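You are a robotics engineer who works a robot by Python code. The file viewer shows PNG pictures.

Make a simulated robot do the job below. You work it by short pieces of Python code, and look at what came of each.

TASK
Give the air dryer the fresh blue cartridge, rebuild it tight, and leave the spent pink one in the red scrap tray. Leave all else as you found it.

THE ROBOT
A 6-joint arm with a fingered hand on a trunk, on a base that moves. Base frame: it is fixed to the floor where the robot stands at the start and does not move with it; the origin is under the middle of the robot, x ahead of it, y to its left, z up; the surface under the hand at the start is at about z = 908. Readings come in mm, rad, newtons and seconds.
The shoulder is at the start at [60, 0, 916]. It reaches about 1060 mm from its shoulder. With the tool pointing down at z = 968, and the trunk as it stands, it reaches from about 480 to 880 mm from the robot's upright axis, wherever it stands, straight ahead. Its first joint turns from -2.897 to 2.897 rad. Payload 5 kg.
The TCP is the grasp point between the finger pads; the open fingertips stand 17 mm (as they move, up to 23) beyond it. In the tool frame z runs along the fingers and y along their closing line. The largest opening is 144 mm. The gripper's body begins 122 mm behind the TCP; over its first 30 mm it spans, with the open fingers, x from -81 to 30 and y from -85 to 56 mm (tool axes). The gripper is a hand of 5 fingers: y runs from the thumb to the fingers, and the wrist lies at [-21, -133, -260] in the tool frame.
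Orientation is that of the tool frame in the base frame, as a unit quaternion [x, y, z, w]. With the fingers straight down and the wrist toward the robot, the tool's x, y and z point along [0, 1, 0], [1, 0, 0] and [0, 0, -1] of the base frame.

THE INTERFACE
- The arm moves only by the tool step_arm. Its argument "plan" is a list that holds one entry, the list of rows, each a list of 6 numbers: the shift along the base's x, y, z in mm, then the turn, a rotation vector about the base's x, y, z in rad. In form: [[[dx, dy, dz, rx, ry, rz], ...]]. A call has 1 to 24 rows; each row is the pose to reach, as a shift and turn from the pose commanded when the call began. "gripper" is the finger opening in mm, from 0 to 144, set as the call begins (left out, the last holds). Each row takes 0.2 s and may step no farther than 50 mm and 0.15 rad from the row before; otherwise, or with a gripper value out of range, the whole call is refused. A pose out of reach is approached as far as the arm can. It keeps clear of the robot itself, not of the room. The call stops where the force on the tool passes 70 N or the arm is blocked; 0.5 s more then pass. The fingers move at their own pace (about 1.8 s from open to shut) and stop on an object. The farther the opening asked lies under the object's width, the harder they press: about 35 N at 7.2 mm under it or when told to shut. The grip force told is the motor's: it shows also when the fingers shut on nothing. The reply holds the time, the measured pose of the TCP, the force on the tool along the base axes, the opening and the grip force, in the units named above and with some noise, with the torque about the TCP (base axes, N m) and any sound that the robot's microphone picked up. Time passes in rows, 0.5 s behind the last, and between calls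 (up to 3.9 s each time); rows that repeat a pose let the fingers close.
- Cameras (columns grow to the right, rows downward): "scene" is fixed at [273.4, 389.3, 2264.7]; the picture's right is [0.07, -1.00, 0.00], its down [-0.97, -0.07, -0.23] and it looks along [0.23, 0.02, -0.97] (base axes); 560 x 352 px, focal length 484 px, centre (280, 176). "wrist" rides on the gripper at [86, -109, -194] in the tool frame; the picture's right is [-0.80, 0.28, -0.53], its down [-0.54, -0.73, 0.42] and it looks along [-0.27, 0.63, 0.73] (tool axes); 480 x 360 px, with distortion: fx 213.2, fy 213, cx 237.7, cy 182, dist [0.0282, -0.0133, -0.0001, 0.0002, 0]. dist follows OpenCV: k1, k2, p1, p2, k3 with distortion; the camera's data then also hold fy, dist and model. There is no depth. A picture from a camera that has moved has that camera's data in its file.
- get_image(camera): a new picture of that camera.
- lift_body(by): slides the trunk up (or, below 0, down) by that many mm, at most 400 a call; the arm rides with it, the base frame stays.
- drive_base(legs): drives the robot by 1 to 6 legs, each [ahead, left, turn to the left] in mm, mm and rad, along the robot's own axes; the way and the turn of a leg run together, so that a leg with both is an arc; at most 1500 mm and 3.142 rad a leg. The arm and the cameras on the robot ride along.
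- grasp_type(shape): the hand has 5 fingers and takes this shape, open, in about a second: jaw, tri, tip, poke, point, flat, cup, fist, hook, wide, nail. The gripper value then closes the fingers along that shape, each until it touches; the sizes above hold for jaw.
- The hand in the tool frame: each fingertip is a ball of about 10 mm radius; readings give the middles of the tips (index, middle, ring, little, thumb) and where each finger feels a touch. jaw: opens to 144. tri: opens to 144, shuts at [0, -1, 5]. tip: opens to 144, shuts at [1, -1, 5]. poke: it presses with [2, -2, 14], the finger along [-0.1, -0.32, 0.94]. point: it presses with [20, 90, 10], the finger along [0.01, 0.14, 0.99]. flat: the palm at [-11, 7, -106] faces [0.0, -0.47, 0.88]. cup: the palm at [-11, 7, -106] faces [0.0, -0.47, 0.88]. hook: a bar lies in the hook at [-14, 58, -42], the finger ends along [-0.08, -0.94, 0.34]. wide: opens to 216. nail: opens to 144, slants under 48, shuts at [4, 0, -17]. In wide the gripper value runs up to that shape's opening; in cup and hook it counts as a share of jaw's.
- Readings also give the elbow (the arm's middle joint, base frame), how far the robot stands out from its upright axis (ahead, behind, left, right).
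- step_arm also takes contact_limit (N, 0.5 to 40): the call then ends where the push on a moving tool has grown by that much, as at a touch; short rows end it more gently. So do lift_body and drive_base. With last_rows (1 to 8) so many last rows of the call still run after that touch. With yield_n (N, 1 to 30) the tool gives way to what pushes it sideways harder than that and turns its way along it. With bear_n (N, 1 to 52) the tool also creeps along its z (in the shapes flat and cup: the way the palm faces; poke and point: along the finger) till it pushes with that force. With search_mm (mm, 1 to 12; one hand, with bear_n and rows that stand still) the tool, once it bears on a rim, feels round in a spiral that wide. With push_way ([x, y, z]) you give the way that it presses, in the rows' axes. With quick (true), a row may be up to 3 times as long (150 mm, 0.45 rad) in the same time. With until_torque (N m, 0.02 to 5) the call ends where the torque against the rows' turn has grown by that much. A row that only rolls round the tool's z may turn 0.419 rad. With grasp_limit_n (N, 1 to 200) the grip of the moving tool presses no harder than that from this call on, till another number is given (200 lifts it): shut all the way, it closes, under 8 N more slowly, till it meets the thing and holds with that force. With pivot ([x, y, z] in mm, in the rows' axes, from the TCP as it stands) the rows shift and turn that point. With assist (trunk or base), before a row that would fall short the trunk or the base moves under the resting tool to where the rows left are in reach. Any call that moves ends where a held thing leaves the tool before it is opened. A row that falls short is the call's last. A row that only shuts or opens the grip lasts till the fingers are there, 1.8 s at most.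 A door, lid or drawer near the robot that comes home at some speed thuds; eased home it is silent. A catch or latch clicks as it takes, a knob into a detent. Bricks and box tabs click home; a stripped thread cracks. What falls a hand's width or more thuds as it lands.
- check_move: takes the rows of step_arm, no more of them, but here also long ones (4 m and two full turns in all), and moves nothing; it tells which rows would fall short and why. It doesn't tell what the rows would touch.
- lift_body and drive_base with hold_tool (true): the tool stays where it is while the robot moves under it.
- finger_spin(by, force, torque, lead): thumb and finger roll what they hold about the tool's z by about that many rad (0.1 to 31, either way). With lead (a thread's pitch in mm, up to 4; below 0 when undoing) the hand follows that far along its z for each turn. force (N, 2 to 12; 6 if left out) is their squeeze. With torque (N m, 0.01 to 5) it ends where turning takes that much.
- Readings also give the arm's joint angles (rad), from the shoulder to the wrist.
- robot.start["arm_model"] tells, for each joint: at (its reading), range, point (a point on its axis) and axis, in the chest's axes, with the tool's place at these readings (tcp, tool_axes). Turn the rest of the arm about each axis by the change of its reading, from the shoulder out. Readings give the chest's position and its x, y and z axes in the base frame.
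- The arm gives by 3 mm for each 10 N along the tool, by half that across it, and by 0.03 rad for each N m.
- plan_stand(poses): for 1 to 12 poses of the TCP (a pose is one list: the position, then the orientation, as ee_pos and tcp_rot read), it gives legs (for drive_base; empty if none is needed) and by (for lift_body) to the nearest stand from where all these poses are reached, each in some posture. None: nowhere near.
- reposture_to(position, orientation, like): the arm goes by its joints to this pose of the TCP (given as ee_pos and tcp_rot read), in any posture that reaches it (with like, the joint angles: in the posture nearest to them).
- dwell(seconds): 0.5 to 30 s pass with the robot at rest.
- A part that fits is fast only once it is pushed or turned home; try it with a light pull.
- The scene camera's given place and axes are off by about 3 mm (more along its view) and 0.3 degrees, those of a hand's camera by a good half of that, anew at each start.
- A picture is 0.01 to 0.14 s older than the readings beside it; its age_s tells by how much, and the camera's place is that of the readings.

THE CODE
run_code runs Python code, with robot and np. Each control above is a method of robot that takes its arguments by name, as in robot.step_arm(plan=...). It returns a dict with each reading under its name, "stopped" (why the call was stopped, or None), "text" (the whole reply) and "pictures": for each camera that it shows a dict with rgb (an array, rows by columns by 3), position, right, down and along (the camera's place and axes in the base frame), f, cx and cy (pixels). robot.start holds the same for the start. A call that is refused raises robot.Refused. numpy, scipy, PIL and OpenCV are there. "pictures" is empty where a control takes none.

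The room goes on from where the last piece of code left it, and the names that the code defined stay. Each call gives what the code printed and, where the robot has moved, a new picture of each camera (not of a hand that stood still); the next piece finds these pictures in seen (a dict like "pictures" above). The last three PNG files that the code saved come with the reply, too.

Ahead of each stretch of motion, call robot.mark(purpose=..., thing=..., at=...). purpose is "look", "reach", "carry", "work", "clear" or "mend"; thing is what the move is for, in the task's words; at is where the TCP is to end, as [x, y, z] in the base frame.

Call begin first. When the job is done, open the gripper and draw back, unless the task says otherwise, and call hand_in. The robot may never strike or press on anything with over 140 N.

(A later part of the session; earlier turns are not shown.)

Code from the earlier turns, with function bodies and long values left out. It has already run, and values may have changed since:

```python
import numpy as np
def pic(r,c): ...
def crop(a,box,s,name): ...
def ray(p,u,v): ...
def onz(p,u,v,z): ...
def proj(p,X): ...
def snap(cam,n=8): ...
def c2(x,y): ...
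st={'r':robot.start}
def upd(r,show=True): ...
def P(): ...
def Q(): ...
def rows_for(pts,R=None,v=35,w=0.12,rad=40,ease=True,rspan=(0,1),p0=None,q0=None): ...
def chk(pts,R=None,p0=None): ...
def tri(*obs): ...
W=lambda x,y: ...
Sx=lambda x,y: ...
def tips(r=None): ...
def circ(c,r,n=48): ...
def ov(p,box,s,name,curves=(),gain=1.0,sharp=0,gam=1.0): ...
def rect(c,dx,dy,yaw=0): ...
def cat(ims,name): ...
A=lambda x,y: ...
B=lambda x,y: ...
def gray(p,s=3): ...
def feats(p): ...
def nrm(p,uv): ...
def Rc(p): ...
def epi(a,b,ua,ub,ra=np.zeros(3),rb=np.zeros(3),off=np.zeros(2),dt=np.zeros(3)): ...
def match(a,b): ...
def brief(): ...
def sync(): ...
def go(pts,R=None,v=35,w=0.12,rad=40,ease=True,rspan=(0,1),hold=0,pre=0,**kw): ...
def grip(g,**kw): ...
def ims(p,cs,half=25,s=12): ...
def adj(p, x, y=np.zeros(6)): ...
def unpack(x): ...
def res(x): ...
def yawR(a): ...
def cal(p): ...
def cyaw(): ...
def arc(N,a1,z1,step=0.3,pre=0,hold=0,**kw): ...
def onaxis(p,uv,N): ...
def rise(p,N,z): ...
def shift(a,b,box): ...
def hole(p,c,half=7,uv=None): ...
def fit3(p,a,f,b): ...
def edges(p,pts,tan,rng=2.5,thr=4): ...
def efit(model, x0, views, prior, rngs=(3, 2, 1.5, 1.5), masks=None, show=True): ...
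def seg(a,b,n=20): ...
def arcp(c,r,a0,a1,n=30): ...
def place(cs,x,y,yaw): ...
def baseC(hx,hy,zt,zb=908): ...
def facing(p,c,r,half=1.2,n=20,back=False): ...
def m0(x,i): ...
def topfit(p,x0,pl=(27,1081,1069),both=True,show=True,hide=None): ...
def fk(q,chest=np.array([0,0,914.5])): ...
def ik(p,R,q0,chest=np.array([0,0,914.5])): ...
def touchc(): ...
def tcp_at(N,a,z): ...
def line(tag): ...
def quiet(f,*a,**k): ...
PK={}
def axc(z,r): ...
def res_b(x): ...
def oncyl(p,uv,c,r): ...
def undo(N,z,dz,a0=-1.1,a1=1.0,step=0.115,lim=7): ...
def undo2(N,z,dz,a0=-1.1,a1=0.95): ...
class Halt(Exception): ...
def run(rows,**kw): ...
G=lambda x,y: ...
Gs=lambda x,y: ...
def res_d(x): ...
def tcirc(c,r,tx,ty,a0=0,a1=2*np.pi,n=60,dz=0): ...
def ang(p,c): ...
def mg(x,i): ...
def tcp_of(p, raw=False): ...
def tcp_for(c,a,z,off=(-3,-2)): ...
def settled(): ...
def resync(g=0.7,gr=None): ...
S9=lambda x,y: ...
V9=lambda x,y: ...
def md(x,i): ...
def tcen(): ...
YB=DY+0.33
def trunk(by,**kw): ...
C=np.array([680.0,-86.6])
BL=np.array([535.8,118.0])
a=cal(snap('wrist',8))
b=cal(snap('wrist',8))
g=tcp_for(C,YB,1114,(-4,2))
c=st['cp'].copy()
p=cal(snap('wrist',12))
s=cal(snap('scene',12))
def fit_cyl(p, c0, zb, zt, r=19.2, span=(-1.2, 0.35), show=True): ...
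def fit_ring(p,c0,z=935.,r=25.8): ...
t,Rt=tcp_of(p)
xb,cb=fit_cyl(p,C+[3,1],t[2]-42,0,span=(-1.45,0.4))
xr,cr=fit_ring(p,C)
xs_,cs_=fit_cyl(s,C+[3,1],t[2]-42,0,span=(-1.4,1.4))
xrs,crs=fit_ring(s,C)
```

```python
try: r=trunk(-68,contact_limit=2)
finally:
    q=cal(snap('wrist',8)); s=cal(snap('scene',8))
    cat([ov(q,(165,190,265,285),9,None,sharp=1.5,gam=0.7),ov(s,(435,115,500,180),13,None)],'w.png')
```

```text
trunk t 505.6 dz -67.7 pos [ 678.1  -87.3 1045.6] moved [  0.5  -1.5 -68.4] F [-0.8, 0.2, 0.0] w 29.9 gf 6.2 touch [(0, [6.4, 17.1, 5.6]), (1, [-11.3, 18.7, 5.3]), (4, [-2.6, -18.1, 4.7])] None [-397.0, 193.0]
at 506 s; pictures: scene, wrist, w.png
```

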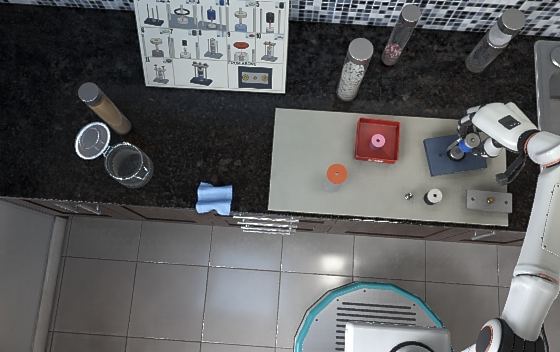

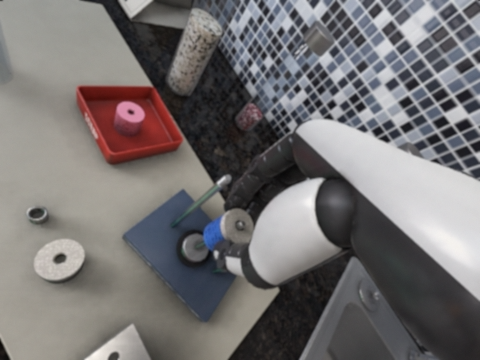

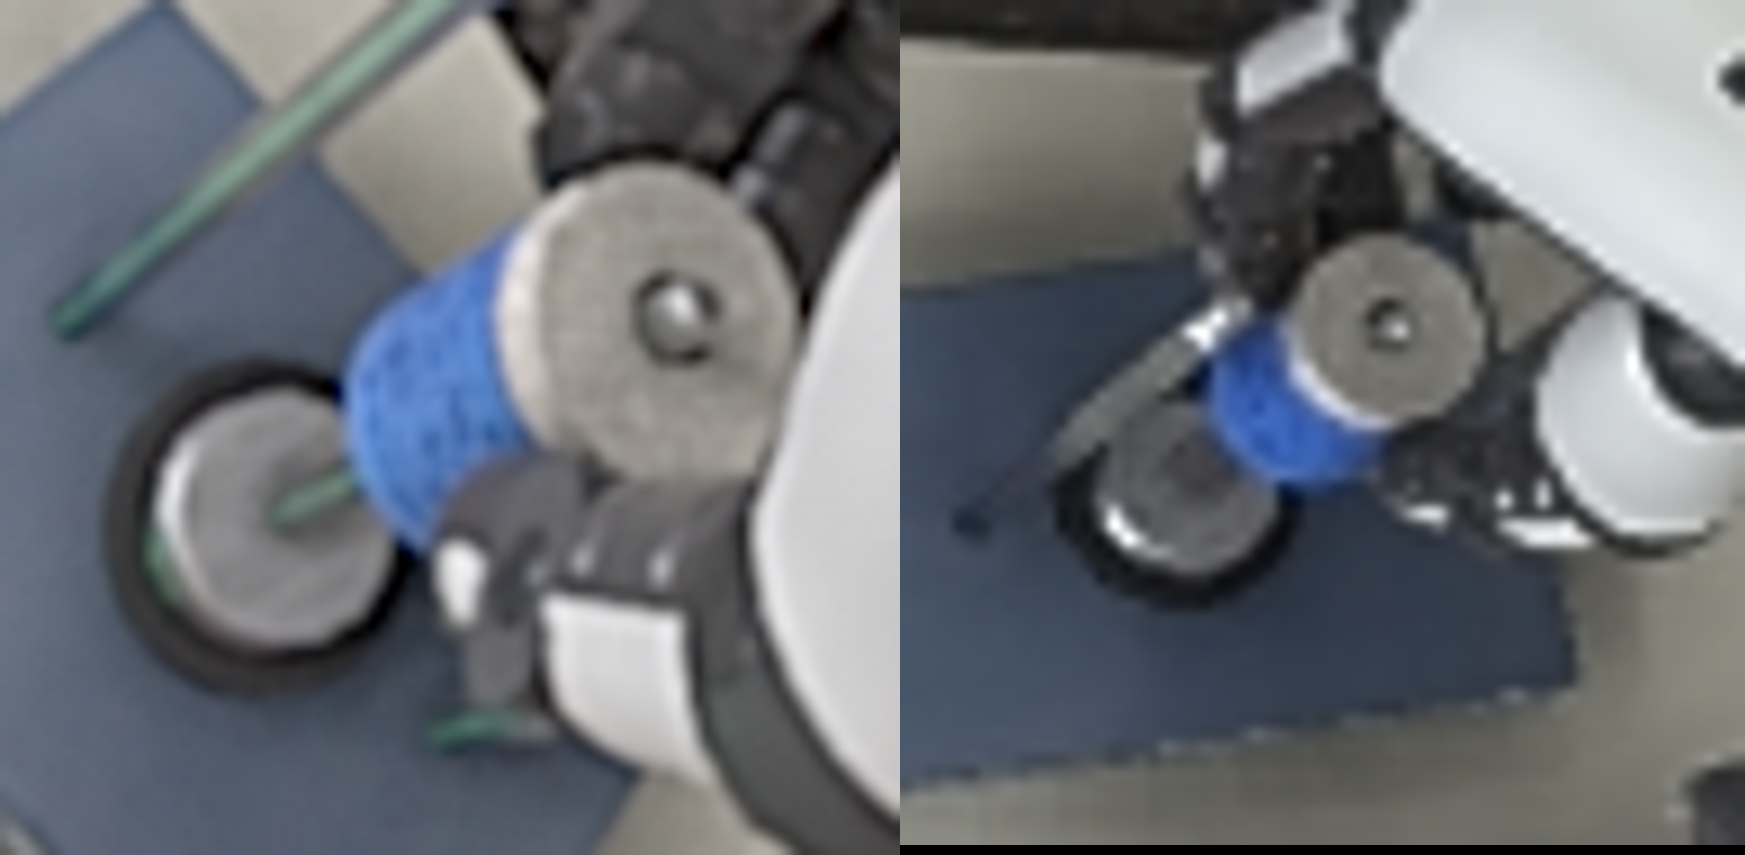

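```python
try: r=trunk(-64,contact_limit=2.5)
finally:
    q=cal(snap('wrist',8)); s=cal(snap('scene',8))
    cat([ov(q,(175,190,265,285),9,None,sharp=1.5,gam=0.7),ov(PK['pink_grasp'][3],(175,190,265,285),9,None,sharp=1.5,gam=0.7)],'w.png')
```

```text
trunk t 510.1 dz -62.3 pos [678.6 -85.3 982.6] moved [  0.5   2.  -63. ] F [-0.7, 0.5, -1.1] w 29.8 gf 6.1 touch [(0, [5.8, 17.0, 6.6]), (1, [-10.5, 18.0, 4.8]), (4, [-0.4, -18.1, 3.5])] None [-333.0, 257.0]
at 510 s; pictures: scene, wrist, w.png
```

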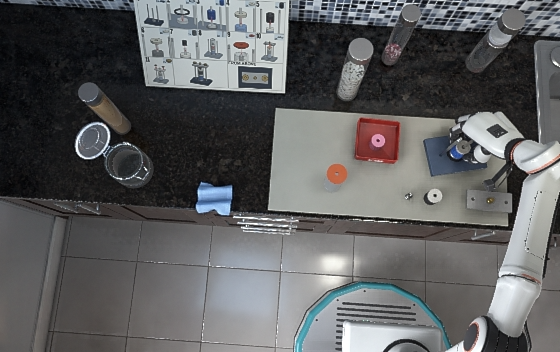

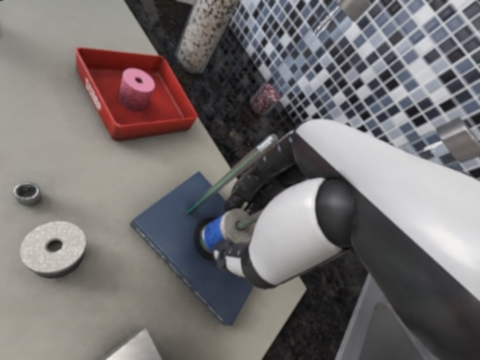

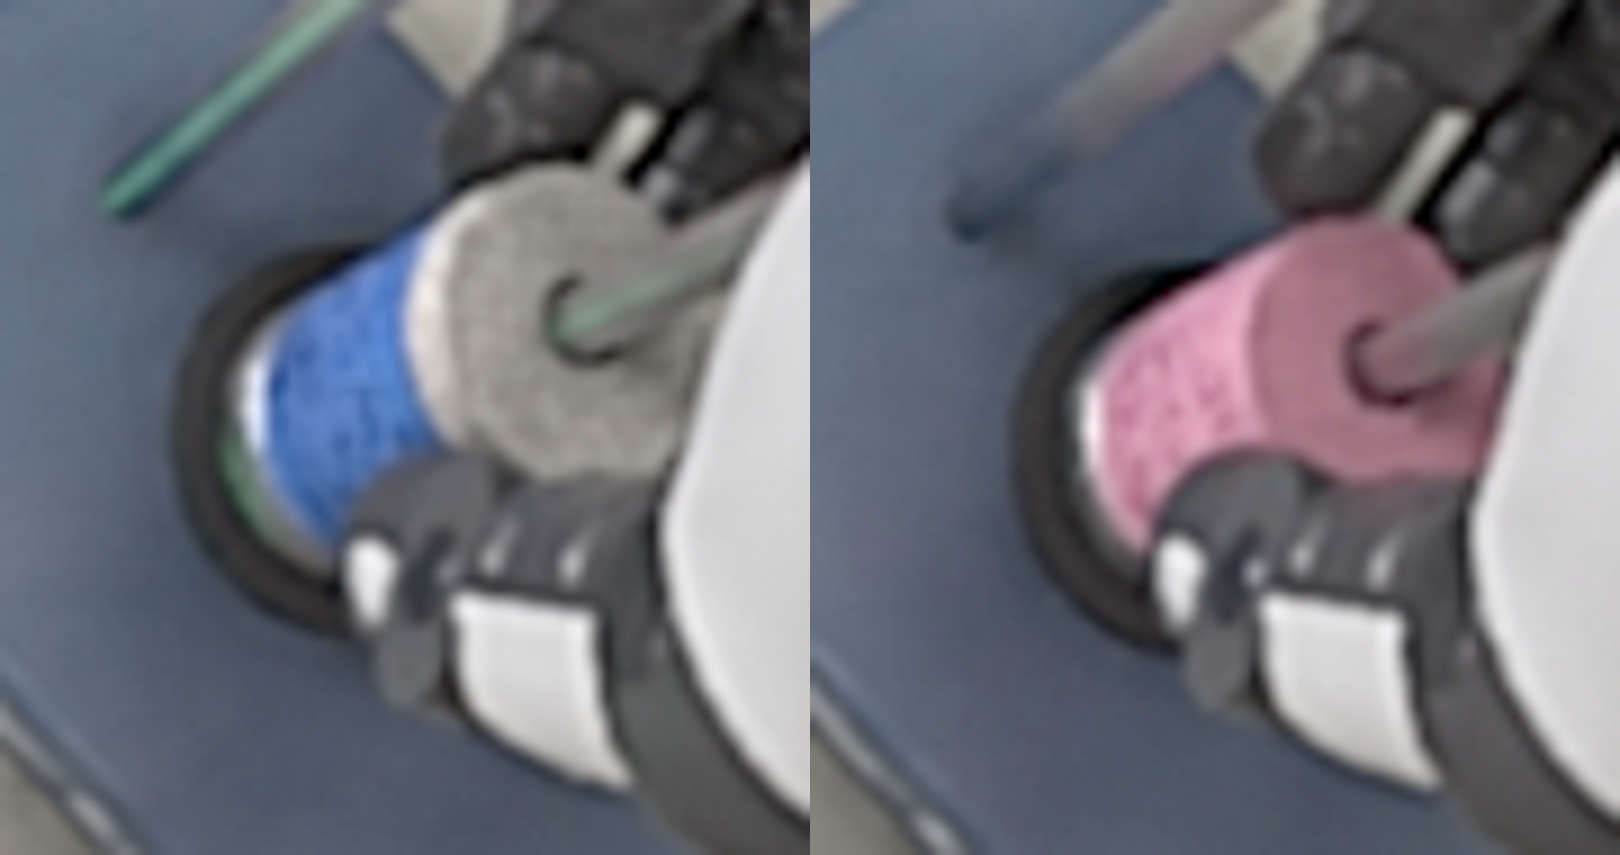

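```python
try: r=trunk(-5,contact_limit=2)
finally:
    q2=cal(snap('wrist',8))
    cat([ov(q,(175,190,265,285),9,None,sharp=1.5,gam=0.7),ov(q2,(175,190,265,285),9,None,sharp=1.5,gam=0.7)],'w.png')
print(st['r']['ft_torque'])
```

```text
trunk t 511.0 dz -0.2 pos [679.4 -85.7 981.6] moved [ 0.8 -0.4 -1. ] F [-0.2, 0.8, 0.3] w 30.2 gf 5.7 touch [(0, [6.6, 17.1, 6.7]), (1, [-11.1, 17.7, 4.9]), (4, [-1.2, -18.7, 4.8])] the force on the tool changed by as much as was asked; the commanded pose is now the measured one [-335.0, 255.0]
[0.0, 0.01, -0.04]
at 511 s; pictures: scene, wrist, w.png
```

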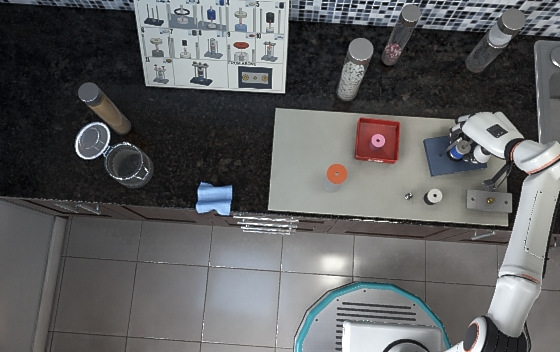

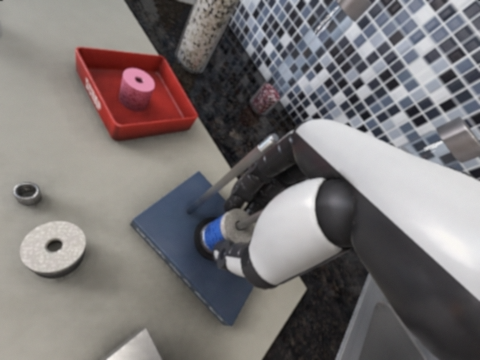

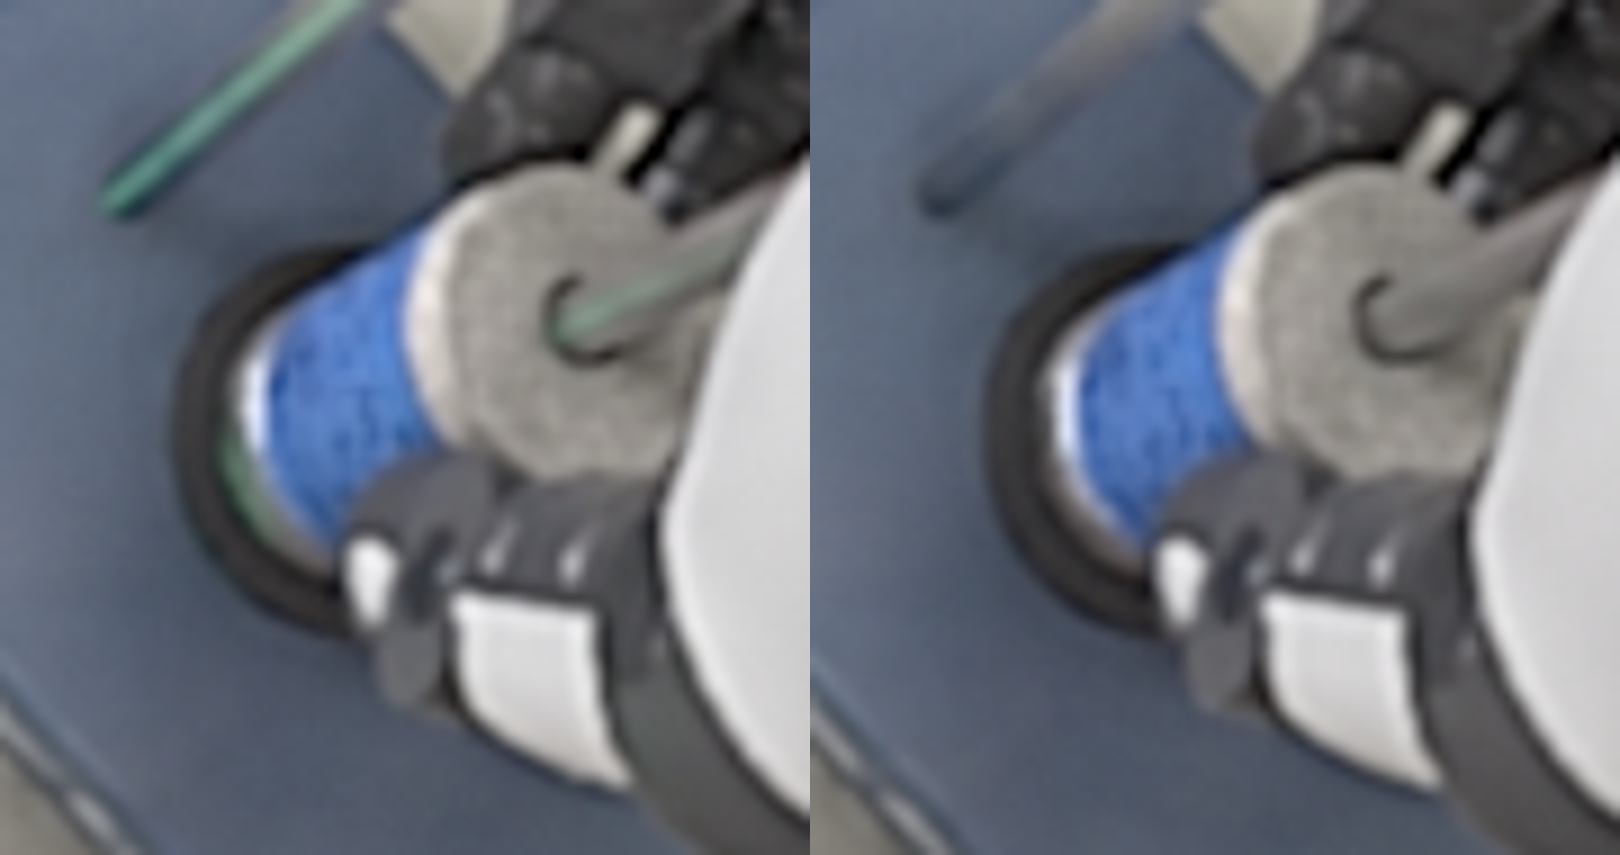

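```python
sync()
robot.mark(purpose='clear',thing='fresh blue cartridge',at=[679,-85,1122])
grip(54)
a=cal(snap('wrist',8)); PK['blue_in']=a
trunk(140)
b=cal(snap('wrist',8))
robot.mark(purpose='reach',thing='dark cartridge with the upper felt disc',at=[543,-16,950])
pc=PK['carbon_park'][3]; CB=onz(pc,185+545/10,190+378/10,954.5)[:2]; print(CB)
g=tcp_for(CB,YB,982,(-3.5,1)); c=st['cp'].copy()
go([[g[0],g[1],1122],g],yawR(YB),v=40,rad=70,gripper=60)
resync(0.6)
p=cal(snap('wrist',8))
cat([ov(a,(175,190,265,285),6,None,[axc(989.7,19)],sharp=1.5,gam=0.7),ov(b,(150,210,230,290),7,None,[axc(989.7,19)],sharp=1.5,gam=0.7),ov(p,(180,190,265,275),7,None,[circ([*CB,954.5],19),circ([*CB,908],19),circ([*CB,954.5],5)],sharp=1.5,gam=0.7)],'w.png')
```

```text
t 512.5 pos [679.5 -85.7 981.6] err [0.1 0.  0. ] rv [-0.003, 0.0, 0.546] F [-0.1, 0.26, 0.27] T [0.0, 0.02, 0.01] w 53.9 gf 0.1 touch []  {}
trunk t 514.7 dz 137.6 pos [ 678.5  -87.8 1120.8] moved [ -1.   -2.1 139.2] F [0.2, -0.3, 0.4] w 53.9 gf 0.1 touch [] None [-475.0, 115.0]
[546.7 -18.7]
t 517.0 pos [541.2 -15.7 985.2] err [-2.9  0.5  3.2] rv [0.0, 0.0, 0.546] F [0.4, -0.4, 0.3] T [-0.01, -0.03, 0.0] w 59.2 gf 0.0 touch []  {}
   settled [540.7 -15.6 986.1] err [-3.4  0.6  4.1] [-0.001, 0.001, -0.0]
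at 517 s; pictures: scene, wrist, w.png
```

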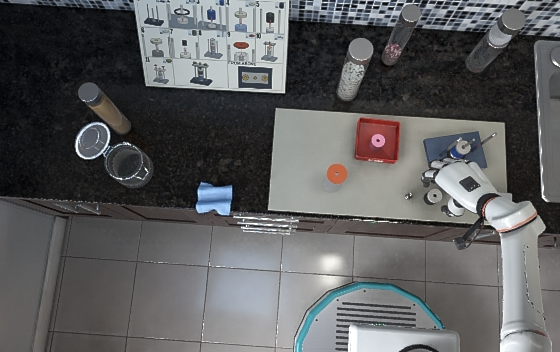

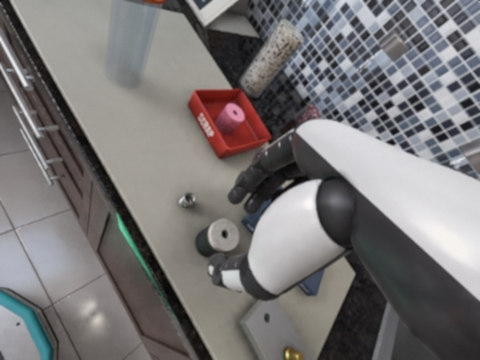

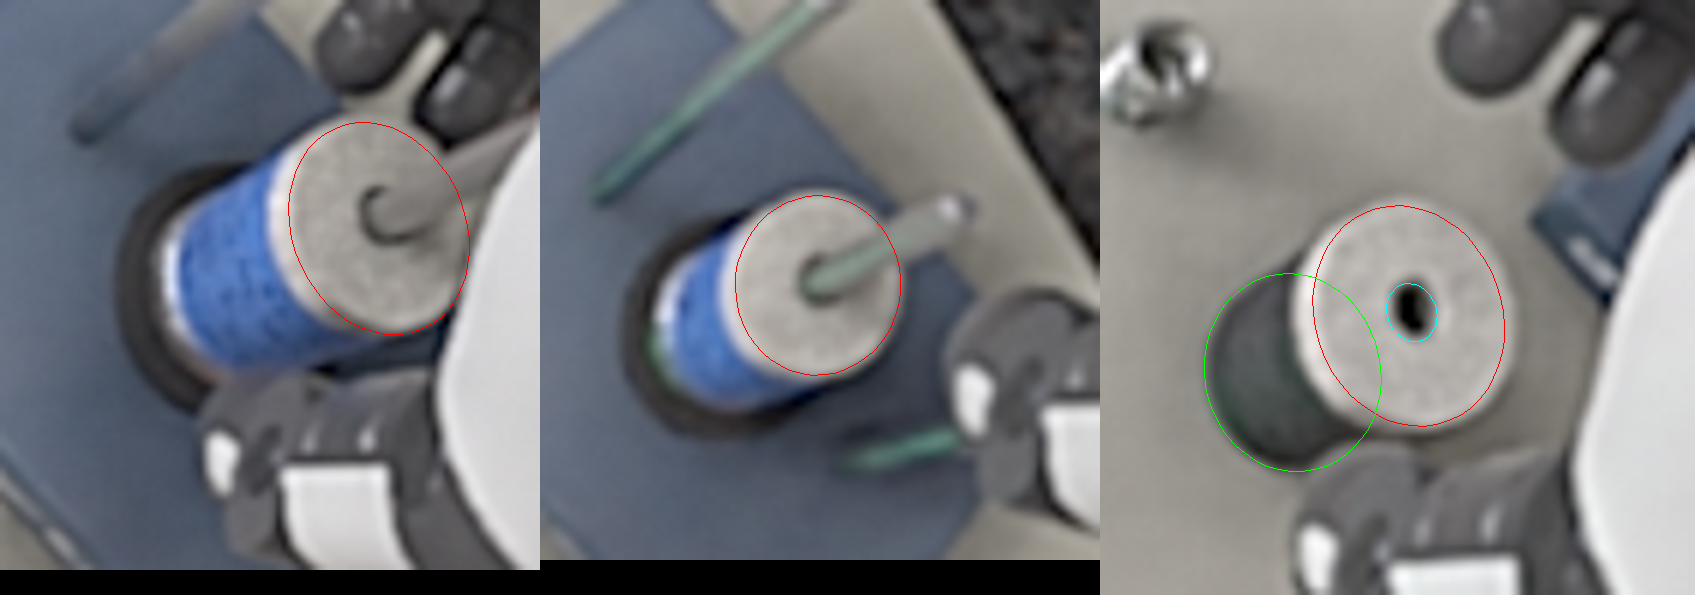

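```python
resync(0.7)
go([tcp_for(CB,YB,950,(-3.5,1.5))+[0,0,-0.3]],yawR(YB),v=10)
if st['r'].get('touch') or np.linalg.norm(st['r']['ft_force'])>2.5: raise Halt('touch')
if abs(0.5*(P()[2]+settled()[0][2])-950.3)>1.8: raise Halt('height')
a=cal(snap('wrist',8))
grip(16,grasp_limit_n=6); tcen()
b=cal(snap('wrist',8)); PK['carbon_grasp2']=(P(),Q(),st['cp'].copy(),b); print(tcp_of(a)[0],tcp_of(b)[0])
cat([ov(w,(185,190,265,270),9,None,[circ([*CB,954.5],19),circ([*CB,908],19)],sharp=1.5,gam=0.7) for w in (a,b)],'w.png')
```

```text
settled [540.7 -15.6 986.1] err [-1.3  0.2  1.6] [-0.0, 0.0, -0.0]
t 518.3 pos [543.7 -17.9 946.4] err [ 0.1 -1.4 -3.3] rv [0.0, 0.0, 0.546] F [0.5, 0.9, 0.4] T [-0.01, -0.03, 0.02] w 59.2 gf 0.1 touch []  {}
Traceback (most recent call last):
  File "code84", line 5, in <module>
    if abs(0.5*(P()[2]+settled()[0][2])-950.3)>1.8: raise Halt('height')
                                                    ^^^^^^^^^^^^^^^^^^^^
Halt: height
at 518 s; pictures: scene, wrist
```

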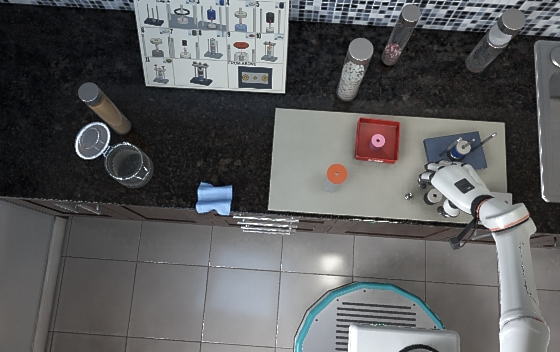

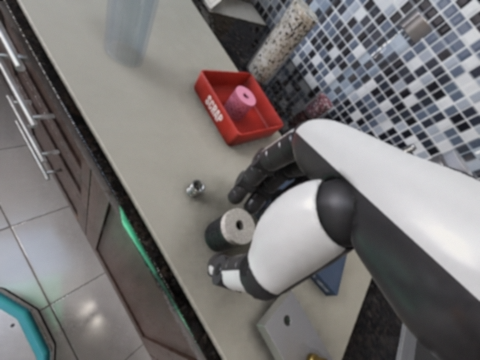

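```python
print(settled()[0]); sync()
go([st['cp']+[0.3,1.2,4.2]],yawR(YB),hold=0)
a=cal(snap('wrist',8)); print(settled()[0])
if abs(0.5*(P()[2]+settled()[0][2])-950.3)>1.9: raise Halt('height')
grip(16,grasp_limit_n=6); tcen()
b=cal(snap('wrist',8)); PK['carbon_grasp2']=(P(),Q(),st['cp'].copy(),b); print(tcp_of(a)[0],tcp_of(b)[0])
cat([ov(w,(185,190,265,270),9,None,[circ([*CB,954.5],19),circ([*CB,908],19)],sharp=1.5,gam=0.7) for w in (a,b)],'w.png')
```

```text
[545.3 -18.2 945.8]
t 519.1 pos [546.4 -16.  950.9] err [2.4 0.7 0.3] rv [-0.003, 0.0, 0.544] F [-0.4, 0.2, -0.4] T [0.03, 0.0, 0.01] w 59.2 gf 0.0 touch []  {}
[546.6 -14.8 951. ]
t 520.4 pos [544.  -16.4 951.5] err [0.  0.3 0.9] rv [-0.003, 0.0, 0.546] F [-0.01, 0.23, -0.02] T [-0.01, 0.01, -0.01] w 32.2 gf 4.4 touch [(0, [4.9, 17.2, 4.7]), (1, [-11.0, 18.7, 4.8]), (4, [-1.5, -17.1, 3.9])]  {}
   centre in tool [-4.6  1.2 18.6] base [547.5 -19.7 947. ]
[546.6 -14.8 951. ] [544.6 -15.5 950. ]
at 520 s; pictures: scene, wrist, w.png
```

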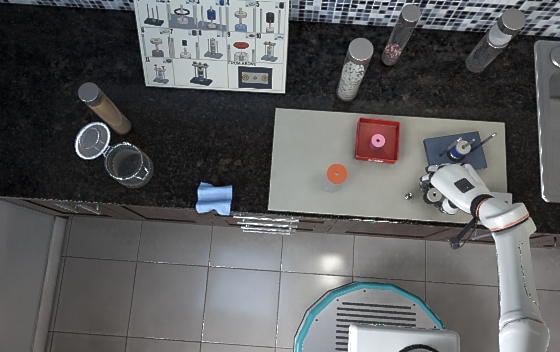

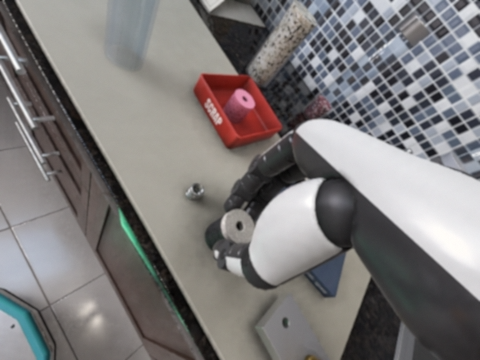

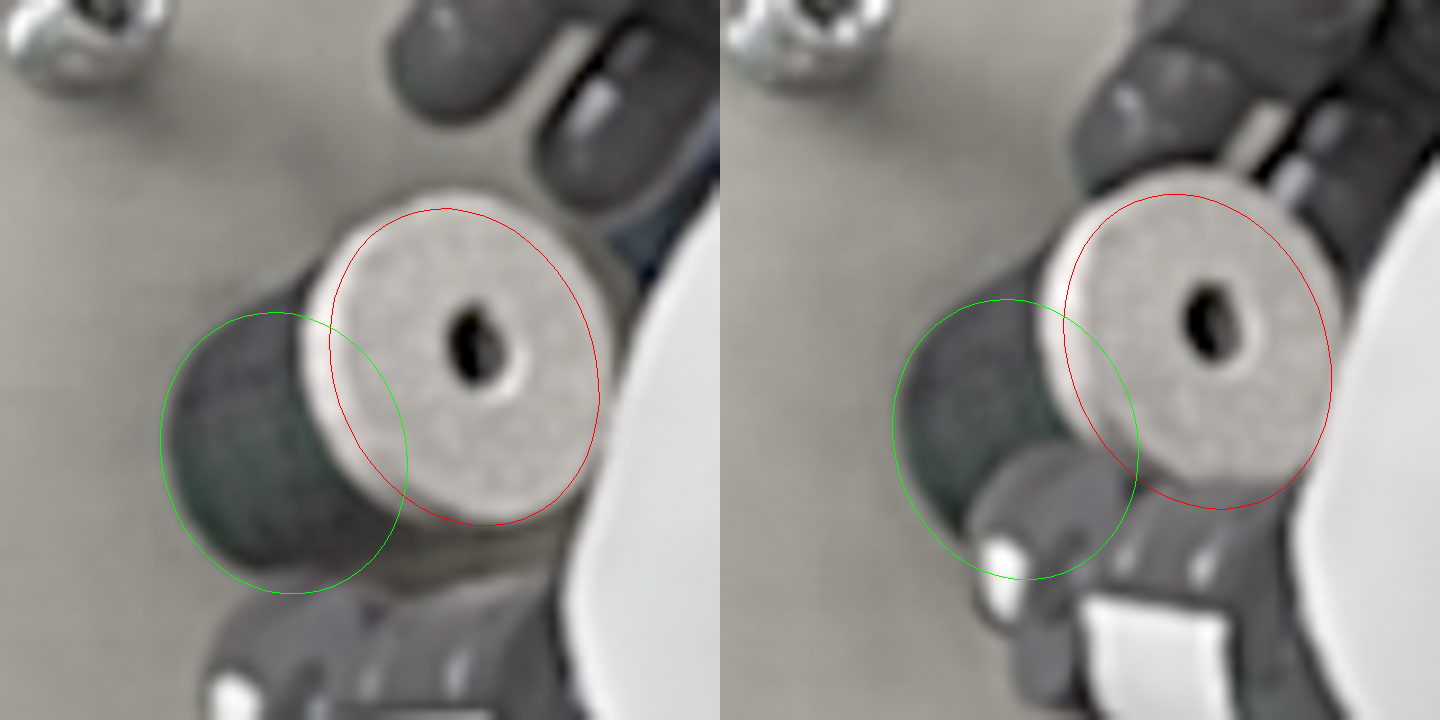

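```python
robot.mark(purpose='carry',thing='dark cartridge with the upper felt disc onto the centre pin',at=[677,-84,1032])
g=tcp_for(C,YB,1112,(-4.3,1.5)); c=st['cp'].copy()
go([[c[0],c[1],1150],[g[0],g[1],1165],g],yawR(YB),v=34,rad=50); tcen()
def align(dz,r=19.2):
    p=cal(snap('wrist',12)); s=cal(snap('scene',12)); t,Rt=tcp_of(p); z=0.5*(t[2]+P()[2])
    xb,cb=fit_cyl(p,C+[1,0],z-dz,0,r,span=(-1.45,0.4)); xr,cr=fit_ring(p,C+[1,0])
    xs_,cs_=fit_cyl(s,C+[2,0],z-dz,0,r,span=(-1.4,1.4)); xrs,crs=fit_ring(s,C+[2,0])
    print('tcp',t,'wrist',xb,xr,xb-xr[:2],'scene',xs_,xrs,xs_-xrs[:2])
    cat([ov(p,(155,190,265,285),9,None,cb+cr,sharp=1.5,gam=0.6),ov(s,(435,115,500,180),13,None,cs_+crs,gam=.7)],'w.png')
    return p,s
p,s=align(43)
```

```text
t 523.6 pos [ 678.   -84.6 1112.3] err [ 1.5 -0.9  0.3] rv [0.0, 0.003, 0.546] F [0.4, 0.5, 0.4] T [0.03, 0.04, 0.0] w 31.4 gf 6.0 touch [(0, [5.4, 17.3, 5.7]), (1, [-11.8, 19.1, 5.5]), (4, [-1.1, -16.9, 3.6])]  {}
   centre in tool [-4.9  1.5 18.8] base [ 681.9  -88.  1107.4]
tcp [ 679.5  -82.9 1112. ] wrist [684. -86.] [676.9 -86.3  23.2] [7.1 0.3] scene [681.9 -90. ] [682.8 -86.4  27.1] [-0.9 -3.7]
at 524 s; pictures: scene, wrist, w.png
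```

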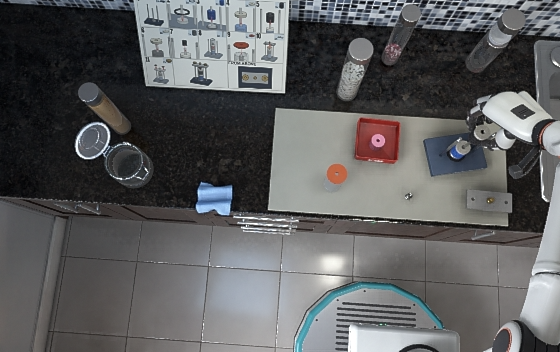

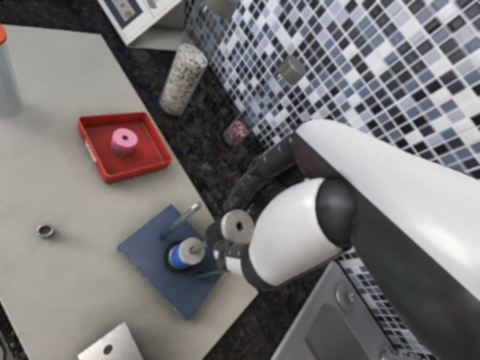

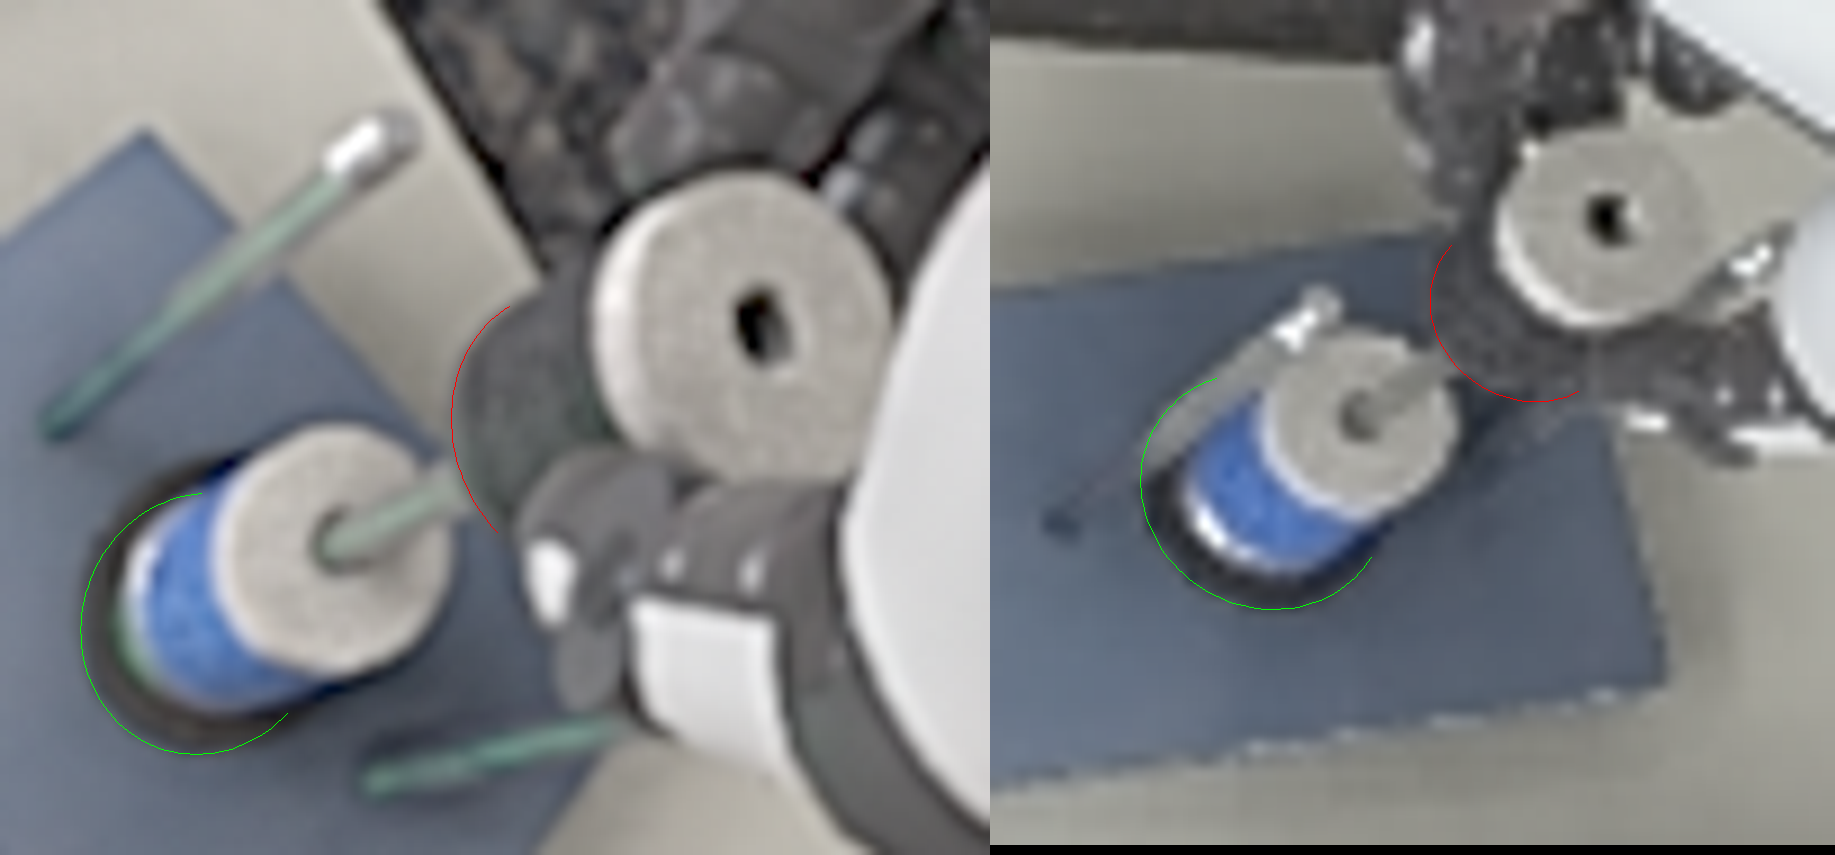

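```python
go([st['cp']+[0,2.2,-7]],yawR(YB),v=5); tcen()
try:
    r=trunk(1029.5-0.5*(P()[2]+settled()[0][2]),contact_limit=2)
finally:
    q=cal(snap('wrist',8)); s=cal(snap('scene',8))
    cat([ov(q,(165,190,265,285),9,None,[axc(1035.7,19)],sharp=1.5,gam=0.7),ov(s,(435,115,500,180),13,None)],'w.png')
```

```text
t 524.3 pos [ 678.   -81.  1105.4] err [1.5 0.5 0.4] rv [0.0, 0.0, 0.546] F [-0.3, 0.0, 0.0] T [-0.02, -0.05, 0.06] w 30.9 gf 5.6 touch [(0, [4.8, 16.1, 5.5]), (1, [-11.9, 18.5, 4.1]), (4, [-2.2, -16.7, 4.3])]  {}
   centre in tool [-5.9  1.2 18.3] base [ 682.1  -85.4 1100.8]
trunk t 525.9 dz -3.4 pos [ 678.6  -81.9 1101. ] moved [ 0.6 -0.9 -4.4] F [-0.2, 0.3, -0.5] w 30.7 gf 5.9 touch [(0, [5.4, 16.7, 5.3]), (1, [-11.5, 17.9, 5.2]), (4, [-0.7, -16.6, 4.1])] the force on the tool changed by as much as was asked; the commanded pose is now the measured one [-472.0, 118.0]
at 526 s; pictures: scene, wrist, w.png
```

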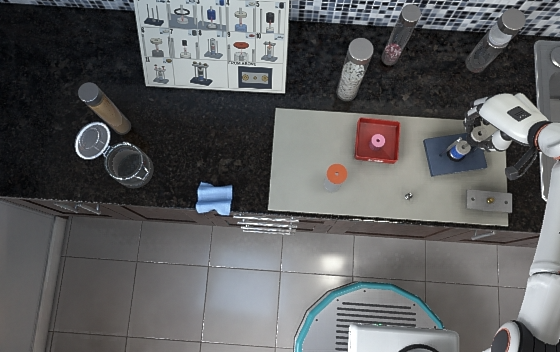

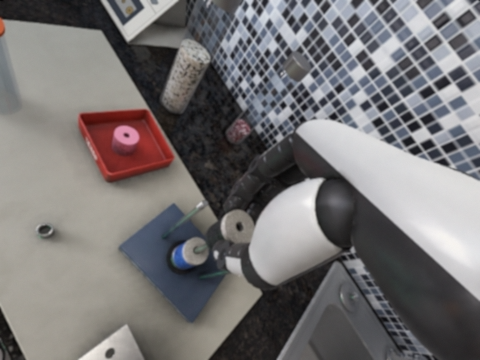

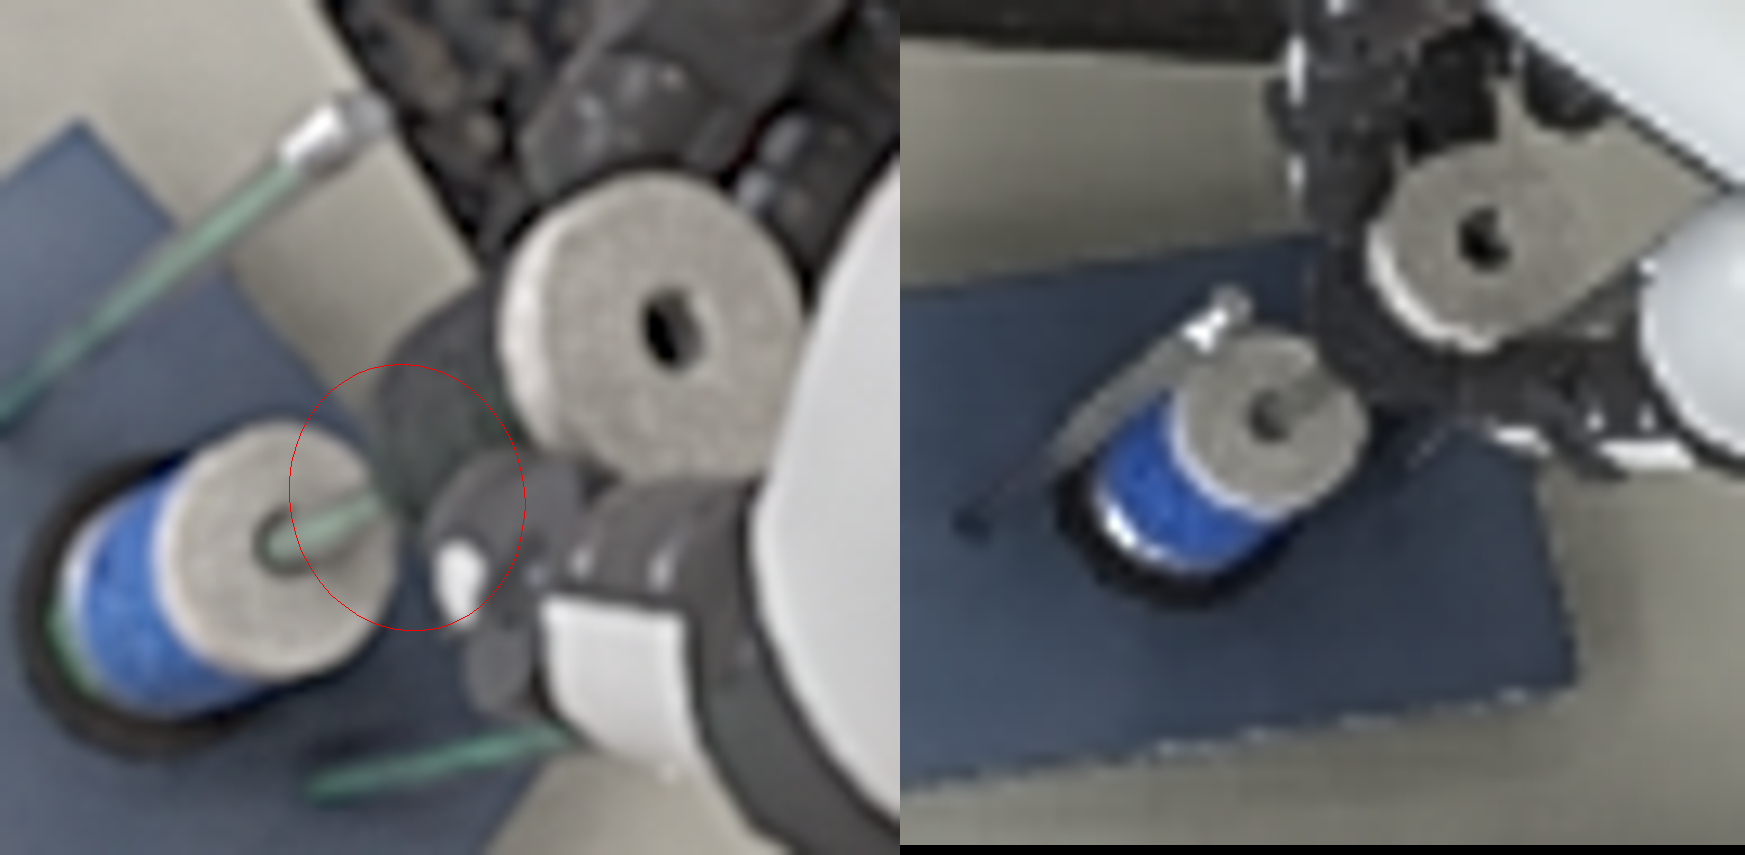

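```python
cu=PK['carbon_up']
def rel(w,foot,top,dz):
    t,Rt=tcp_of(w); A=onz(w,*foot,989.7); B=onz(w,*top,t[2]+3.3)
    xb,cb=fit_cyl(w,B[:2],t[2]-dz,0,18.6,span=(-1.45,0.4))
    print('tcp',t,'pin',A[:2],'top-pin',(B-A)[:2],'bottom-pin',xb-A[:2]); return cb+[seg(A,[A[0],A[1],1057]),circ([*xb,t[2]-dz],5),circ([A[0],A[1],1057],4)]
c1=rel(cu,(165+237/9,190+550/9),(165+672/9,190+340/9),43.2)
c2=rel(q,(165+283/9,190+545/9),(165+678/9,190+328/9),43)
cat([ov(cu,(175,200,255,270),11,None,c1,sharp=1.5,gam=0.55),ov(q,(175,200,255,270),11,None,c2,sharp=1.5,gam=0.55)],'w.png')
print('scene top',onz(s,435+(1487-900)/13,115+240/13,1101+3.3),'pin',onz(s,435+(1272-900)/13,115+415/13,989.7))
print('blue case: scene top',onz(s,435+(1615-990)/13,115+220/13,1114.5+4.4),'on the pin',onz(s,435+(1390-900)/13,115+327/13,1045.6+4.4))
```

```text
tcp [ 678.4  -80.3 1115.7] pin [679.3 -83. ] top-pin [ 3.5 -1.1] bottom-pin [ 2.8 -0.3]
tcp [ 678.2  -80.2 1101.9] pin [680.2 -85.4] top-pin [4.5 2.4] bottom-pin [1.4 0.5]
scene top [ 684.6  -85.9 1104.3] pin [683.2 -86.6 989.7]
blue case: scene top [ 684.   -87.2 1118.9] on the pin [ 684.   -88.1 1050. ]
at 526 s; pictures: w.png
```

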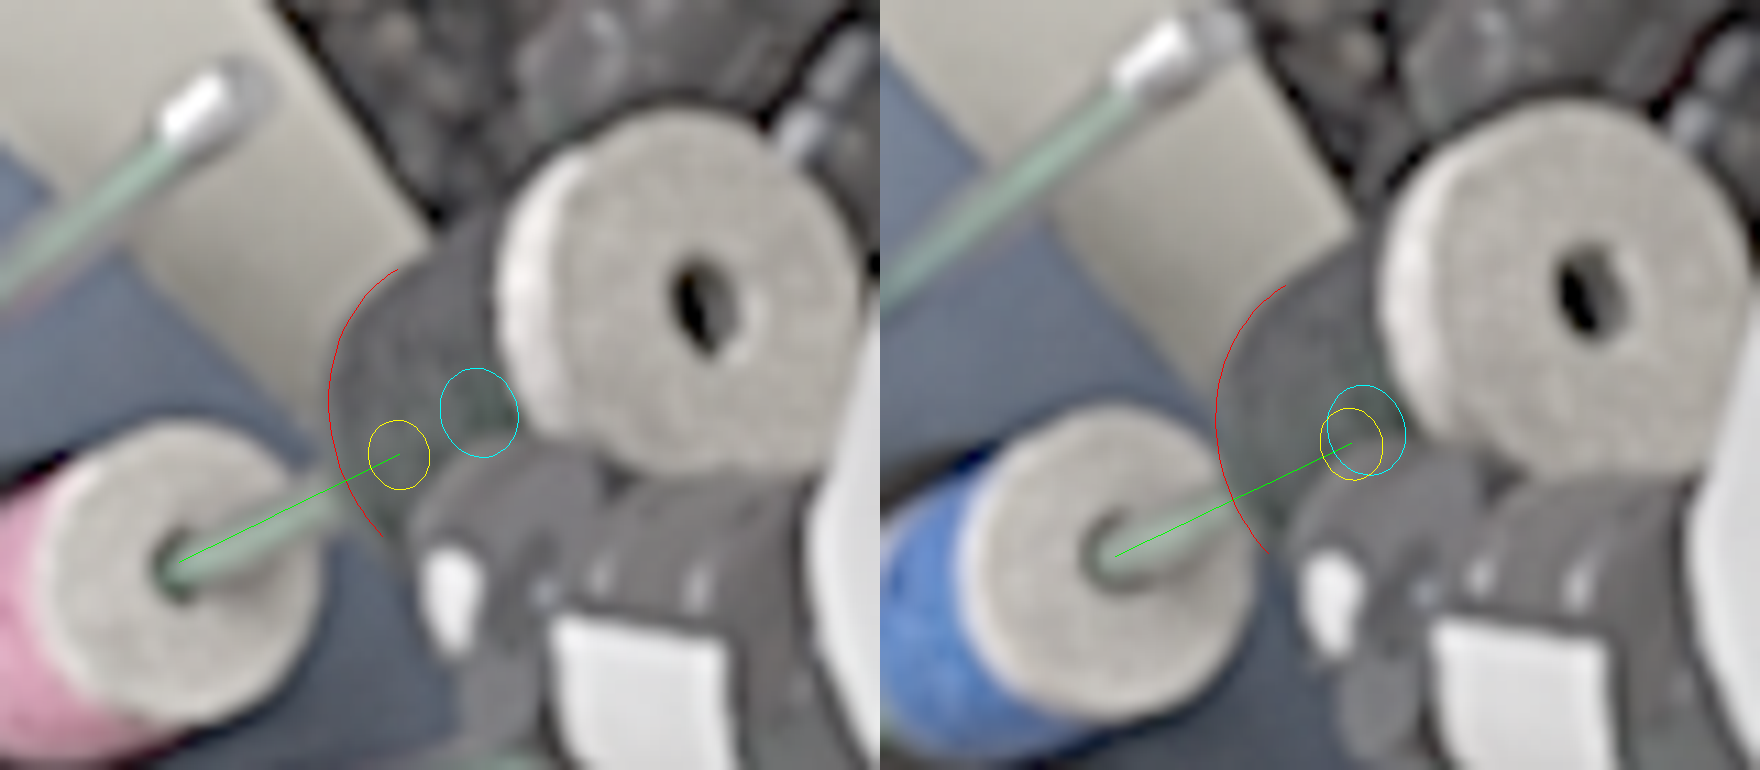

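```python
sync()
go([st['cp']+[0,-2.3,0.3]],None)
q3=cal(snap('wrist',8)); s3=cal(snap('scene',8))
print('wrist shift px',shift(q,q3,(150,190,195,250)),'scene shift of held disc',shift(s,s3,(471,124,490,143)))
```

```text
t 526.3 pos [ 678.6  -84.8 1099.5] err [ 0.  -0.6 -1.8] rv [0.0, 0.0, 0.546] F [-0.3, 0.2, -0.3] T [0.03, 0.02, 0.02] w 30.7 gf 5.8 touch [(0, [4.4, 18.2, 5.3]), (1, [-11.6, 17.3, 5.1]), (4, [-1.1, -16.6, 4.8])]  {}
wrist shift px [-1.0700000524520874, -1.649999976158142] scene shift of held disc [0.8899999856948853, 0.10000000149011612]
at 526 s; pictures: scene, wrist
```

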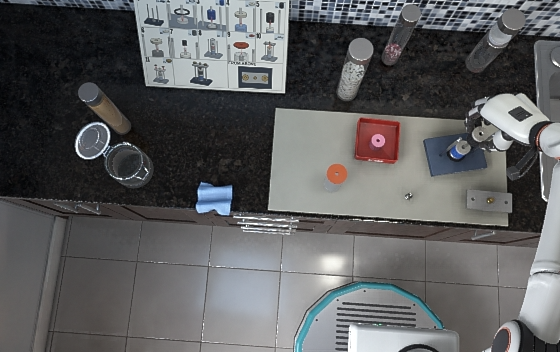

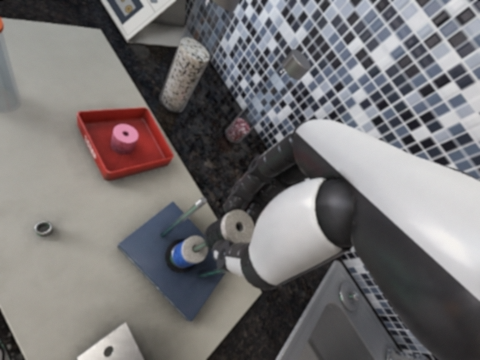

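```python
try:
    r=trunk(1028-0.5*(P()[2]+settled()[0][2]),contact_limit=3)
finally:
    q=cal(snap('wrist',8)); s=cal(snap('scene',8))
    cat([ov(q,(175,190,265,285),9,None,[axc(1035.7,19)],sharp=1.5,gam=0.7),ov(s,(435,115,500,180),13,None)],'w.png')
```

```text
trunk t 529.7 dz -40.8 pos [ 678.8  -84.5 1058.3] moved [  0.2   0.3 -41.2] F [-1.1, 0.7, 0.1] w 32.2 gf 6.3 touch [(0, [5.7, 16.0, 5.1]), (1, [-11.0, 17.6, 4.7]), (4, [-1.1, -18.4, 4.1])] the force on the tool changed by as much as was asked; the commanded pose is now the measured one [-430.0, 160.0]
at 530 s; pictures: scene, wrist, w.png
```

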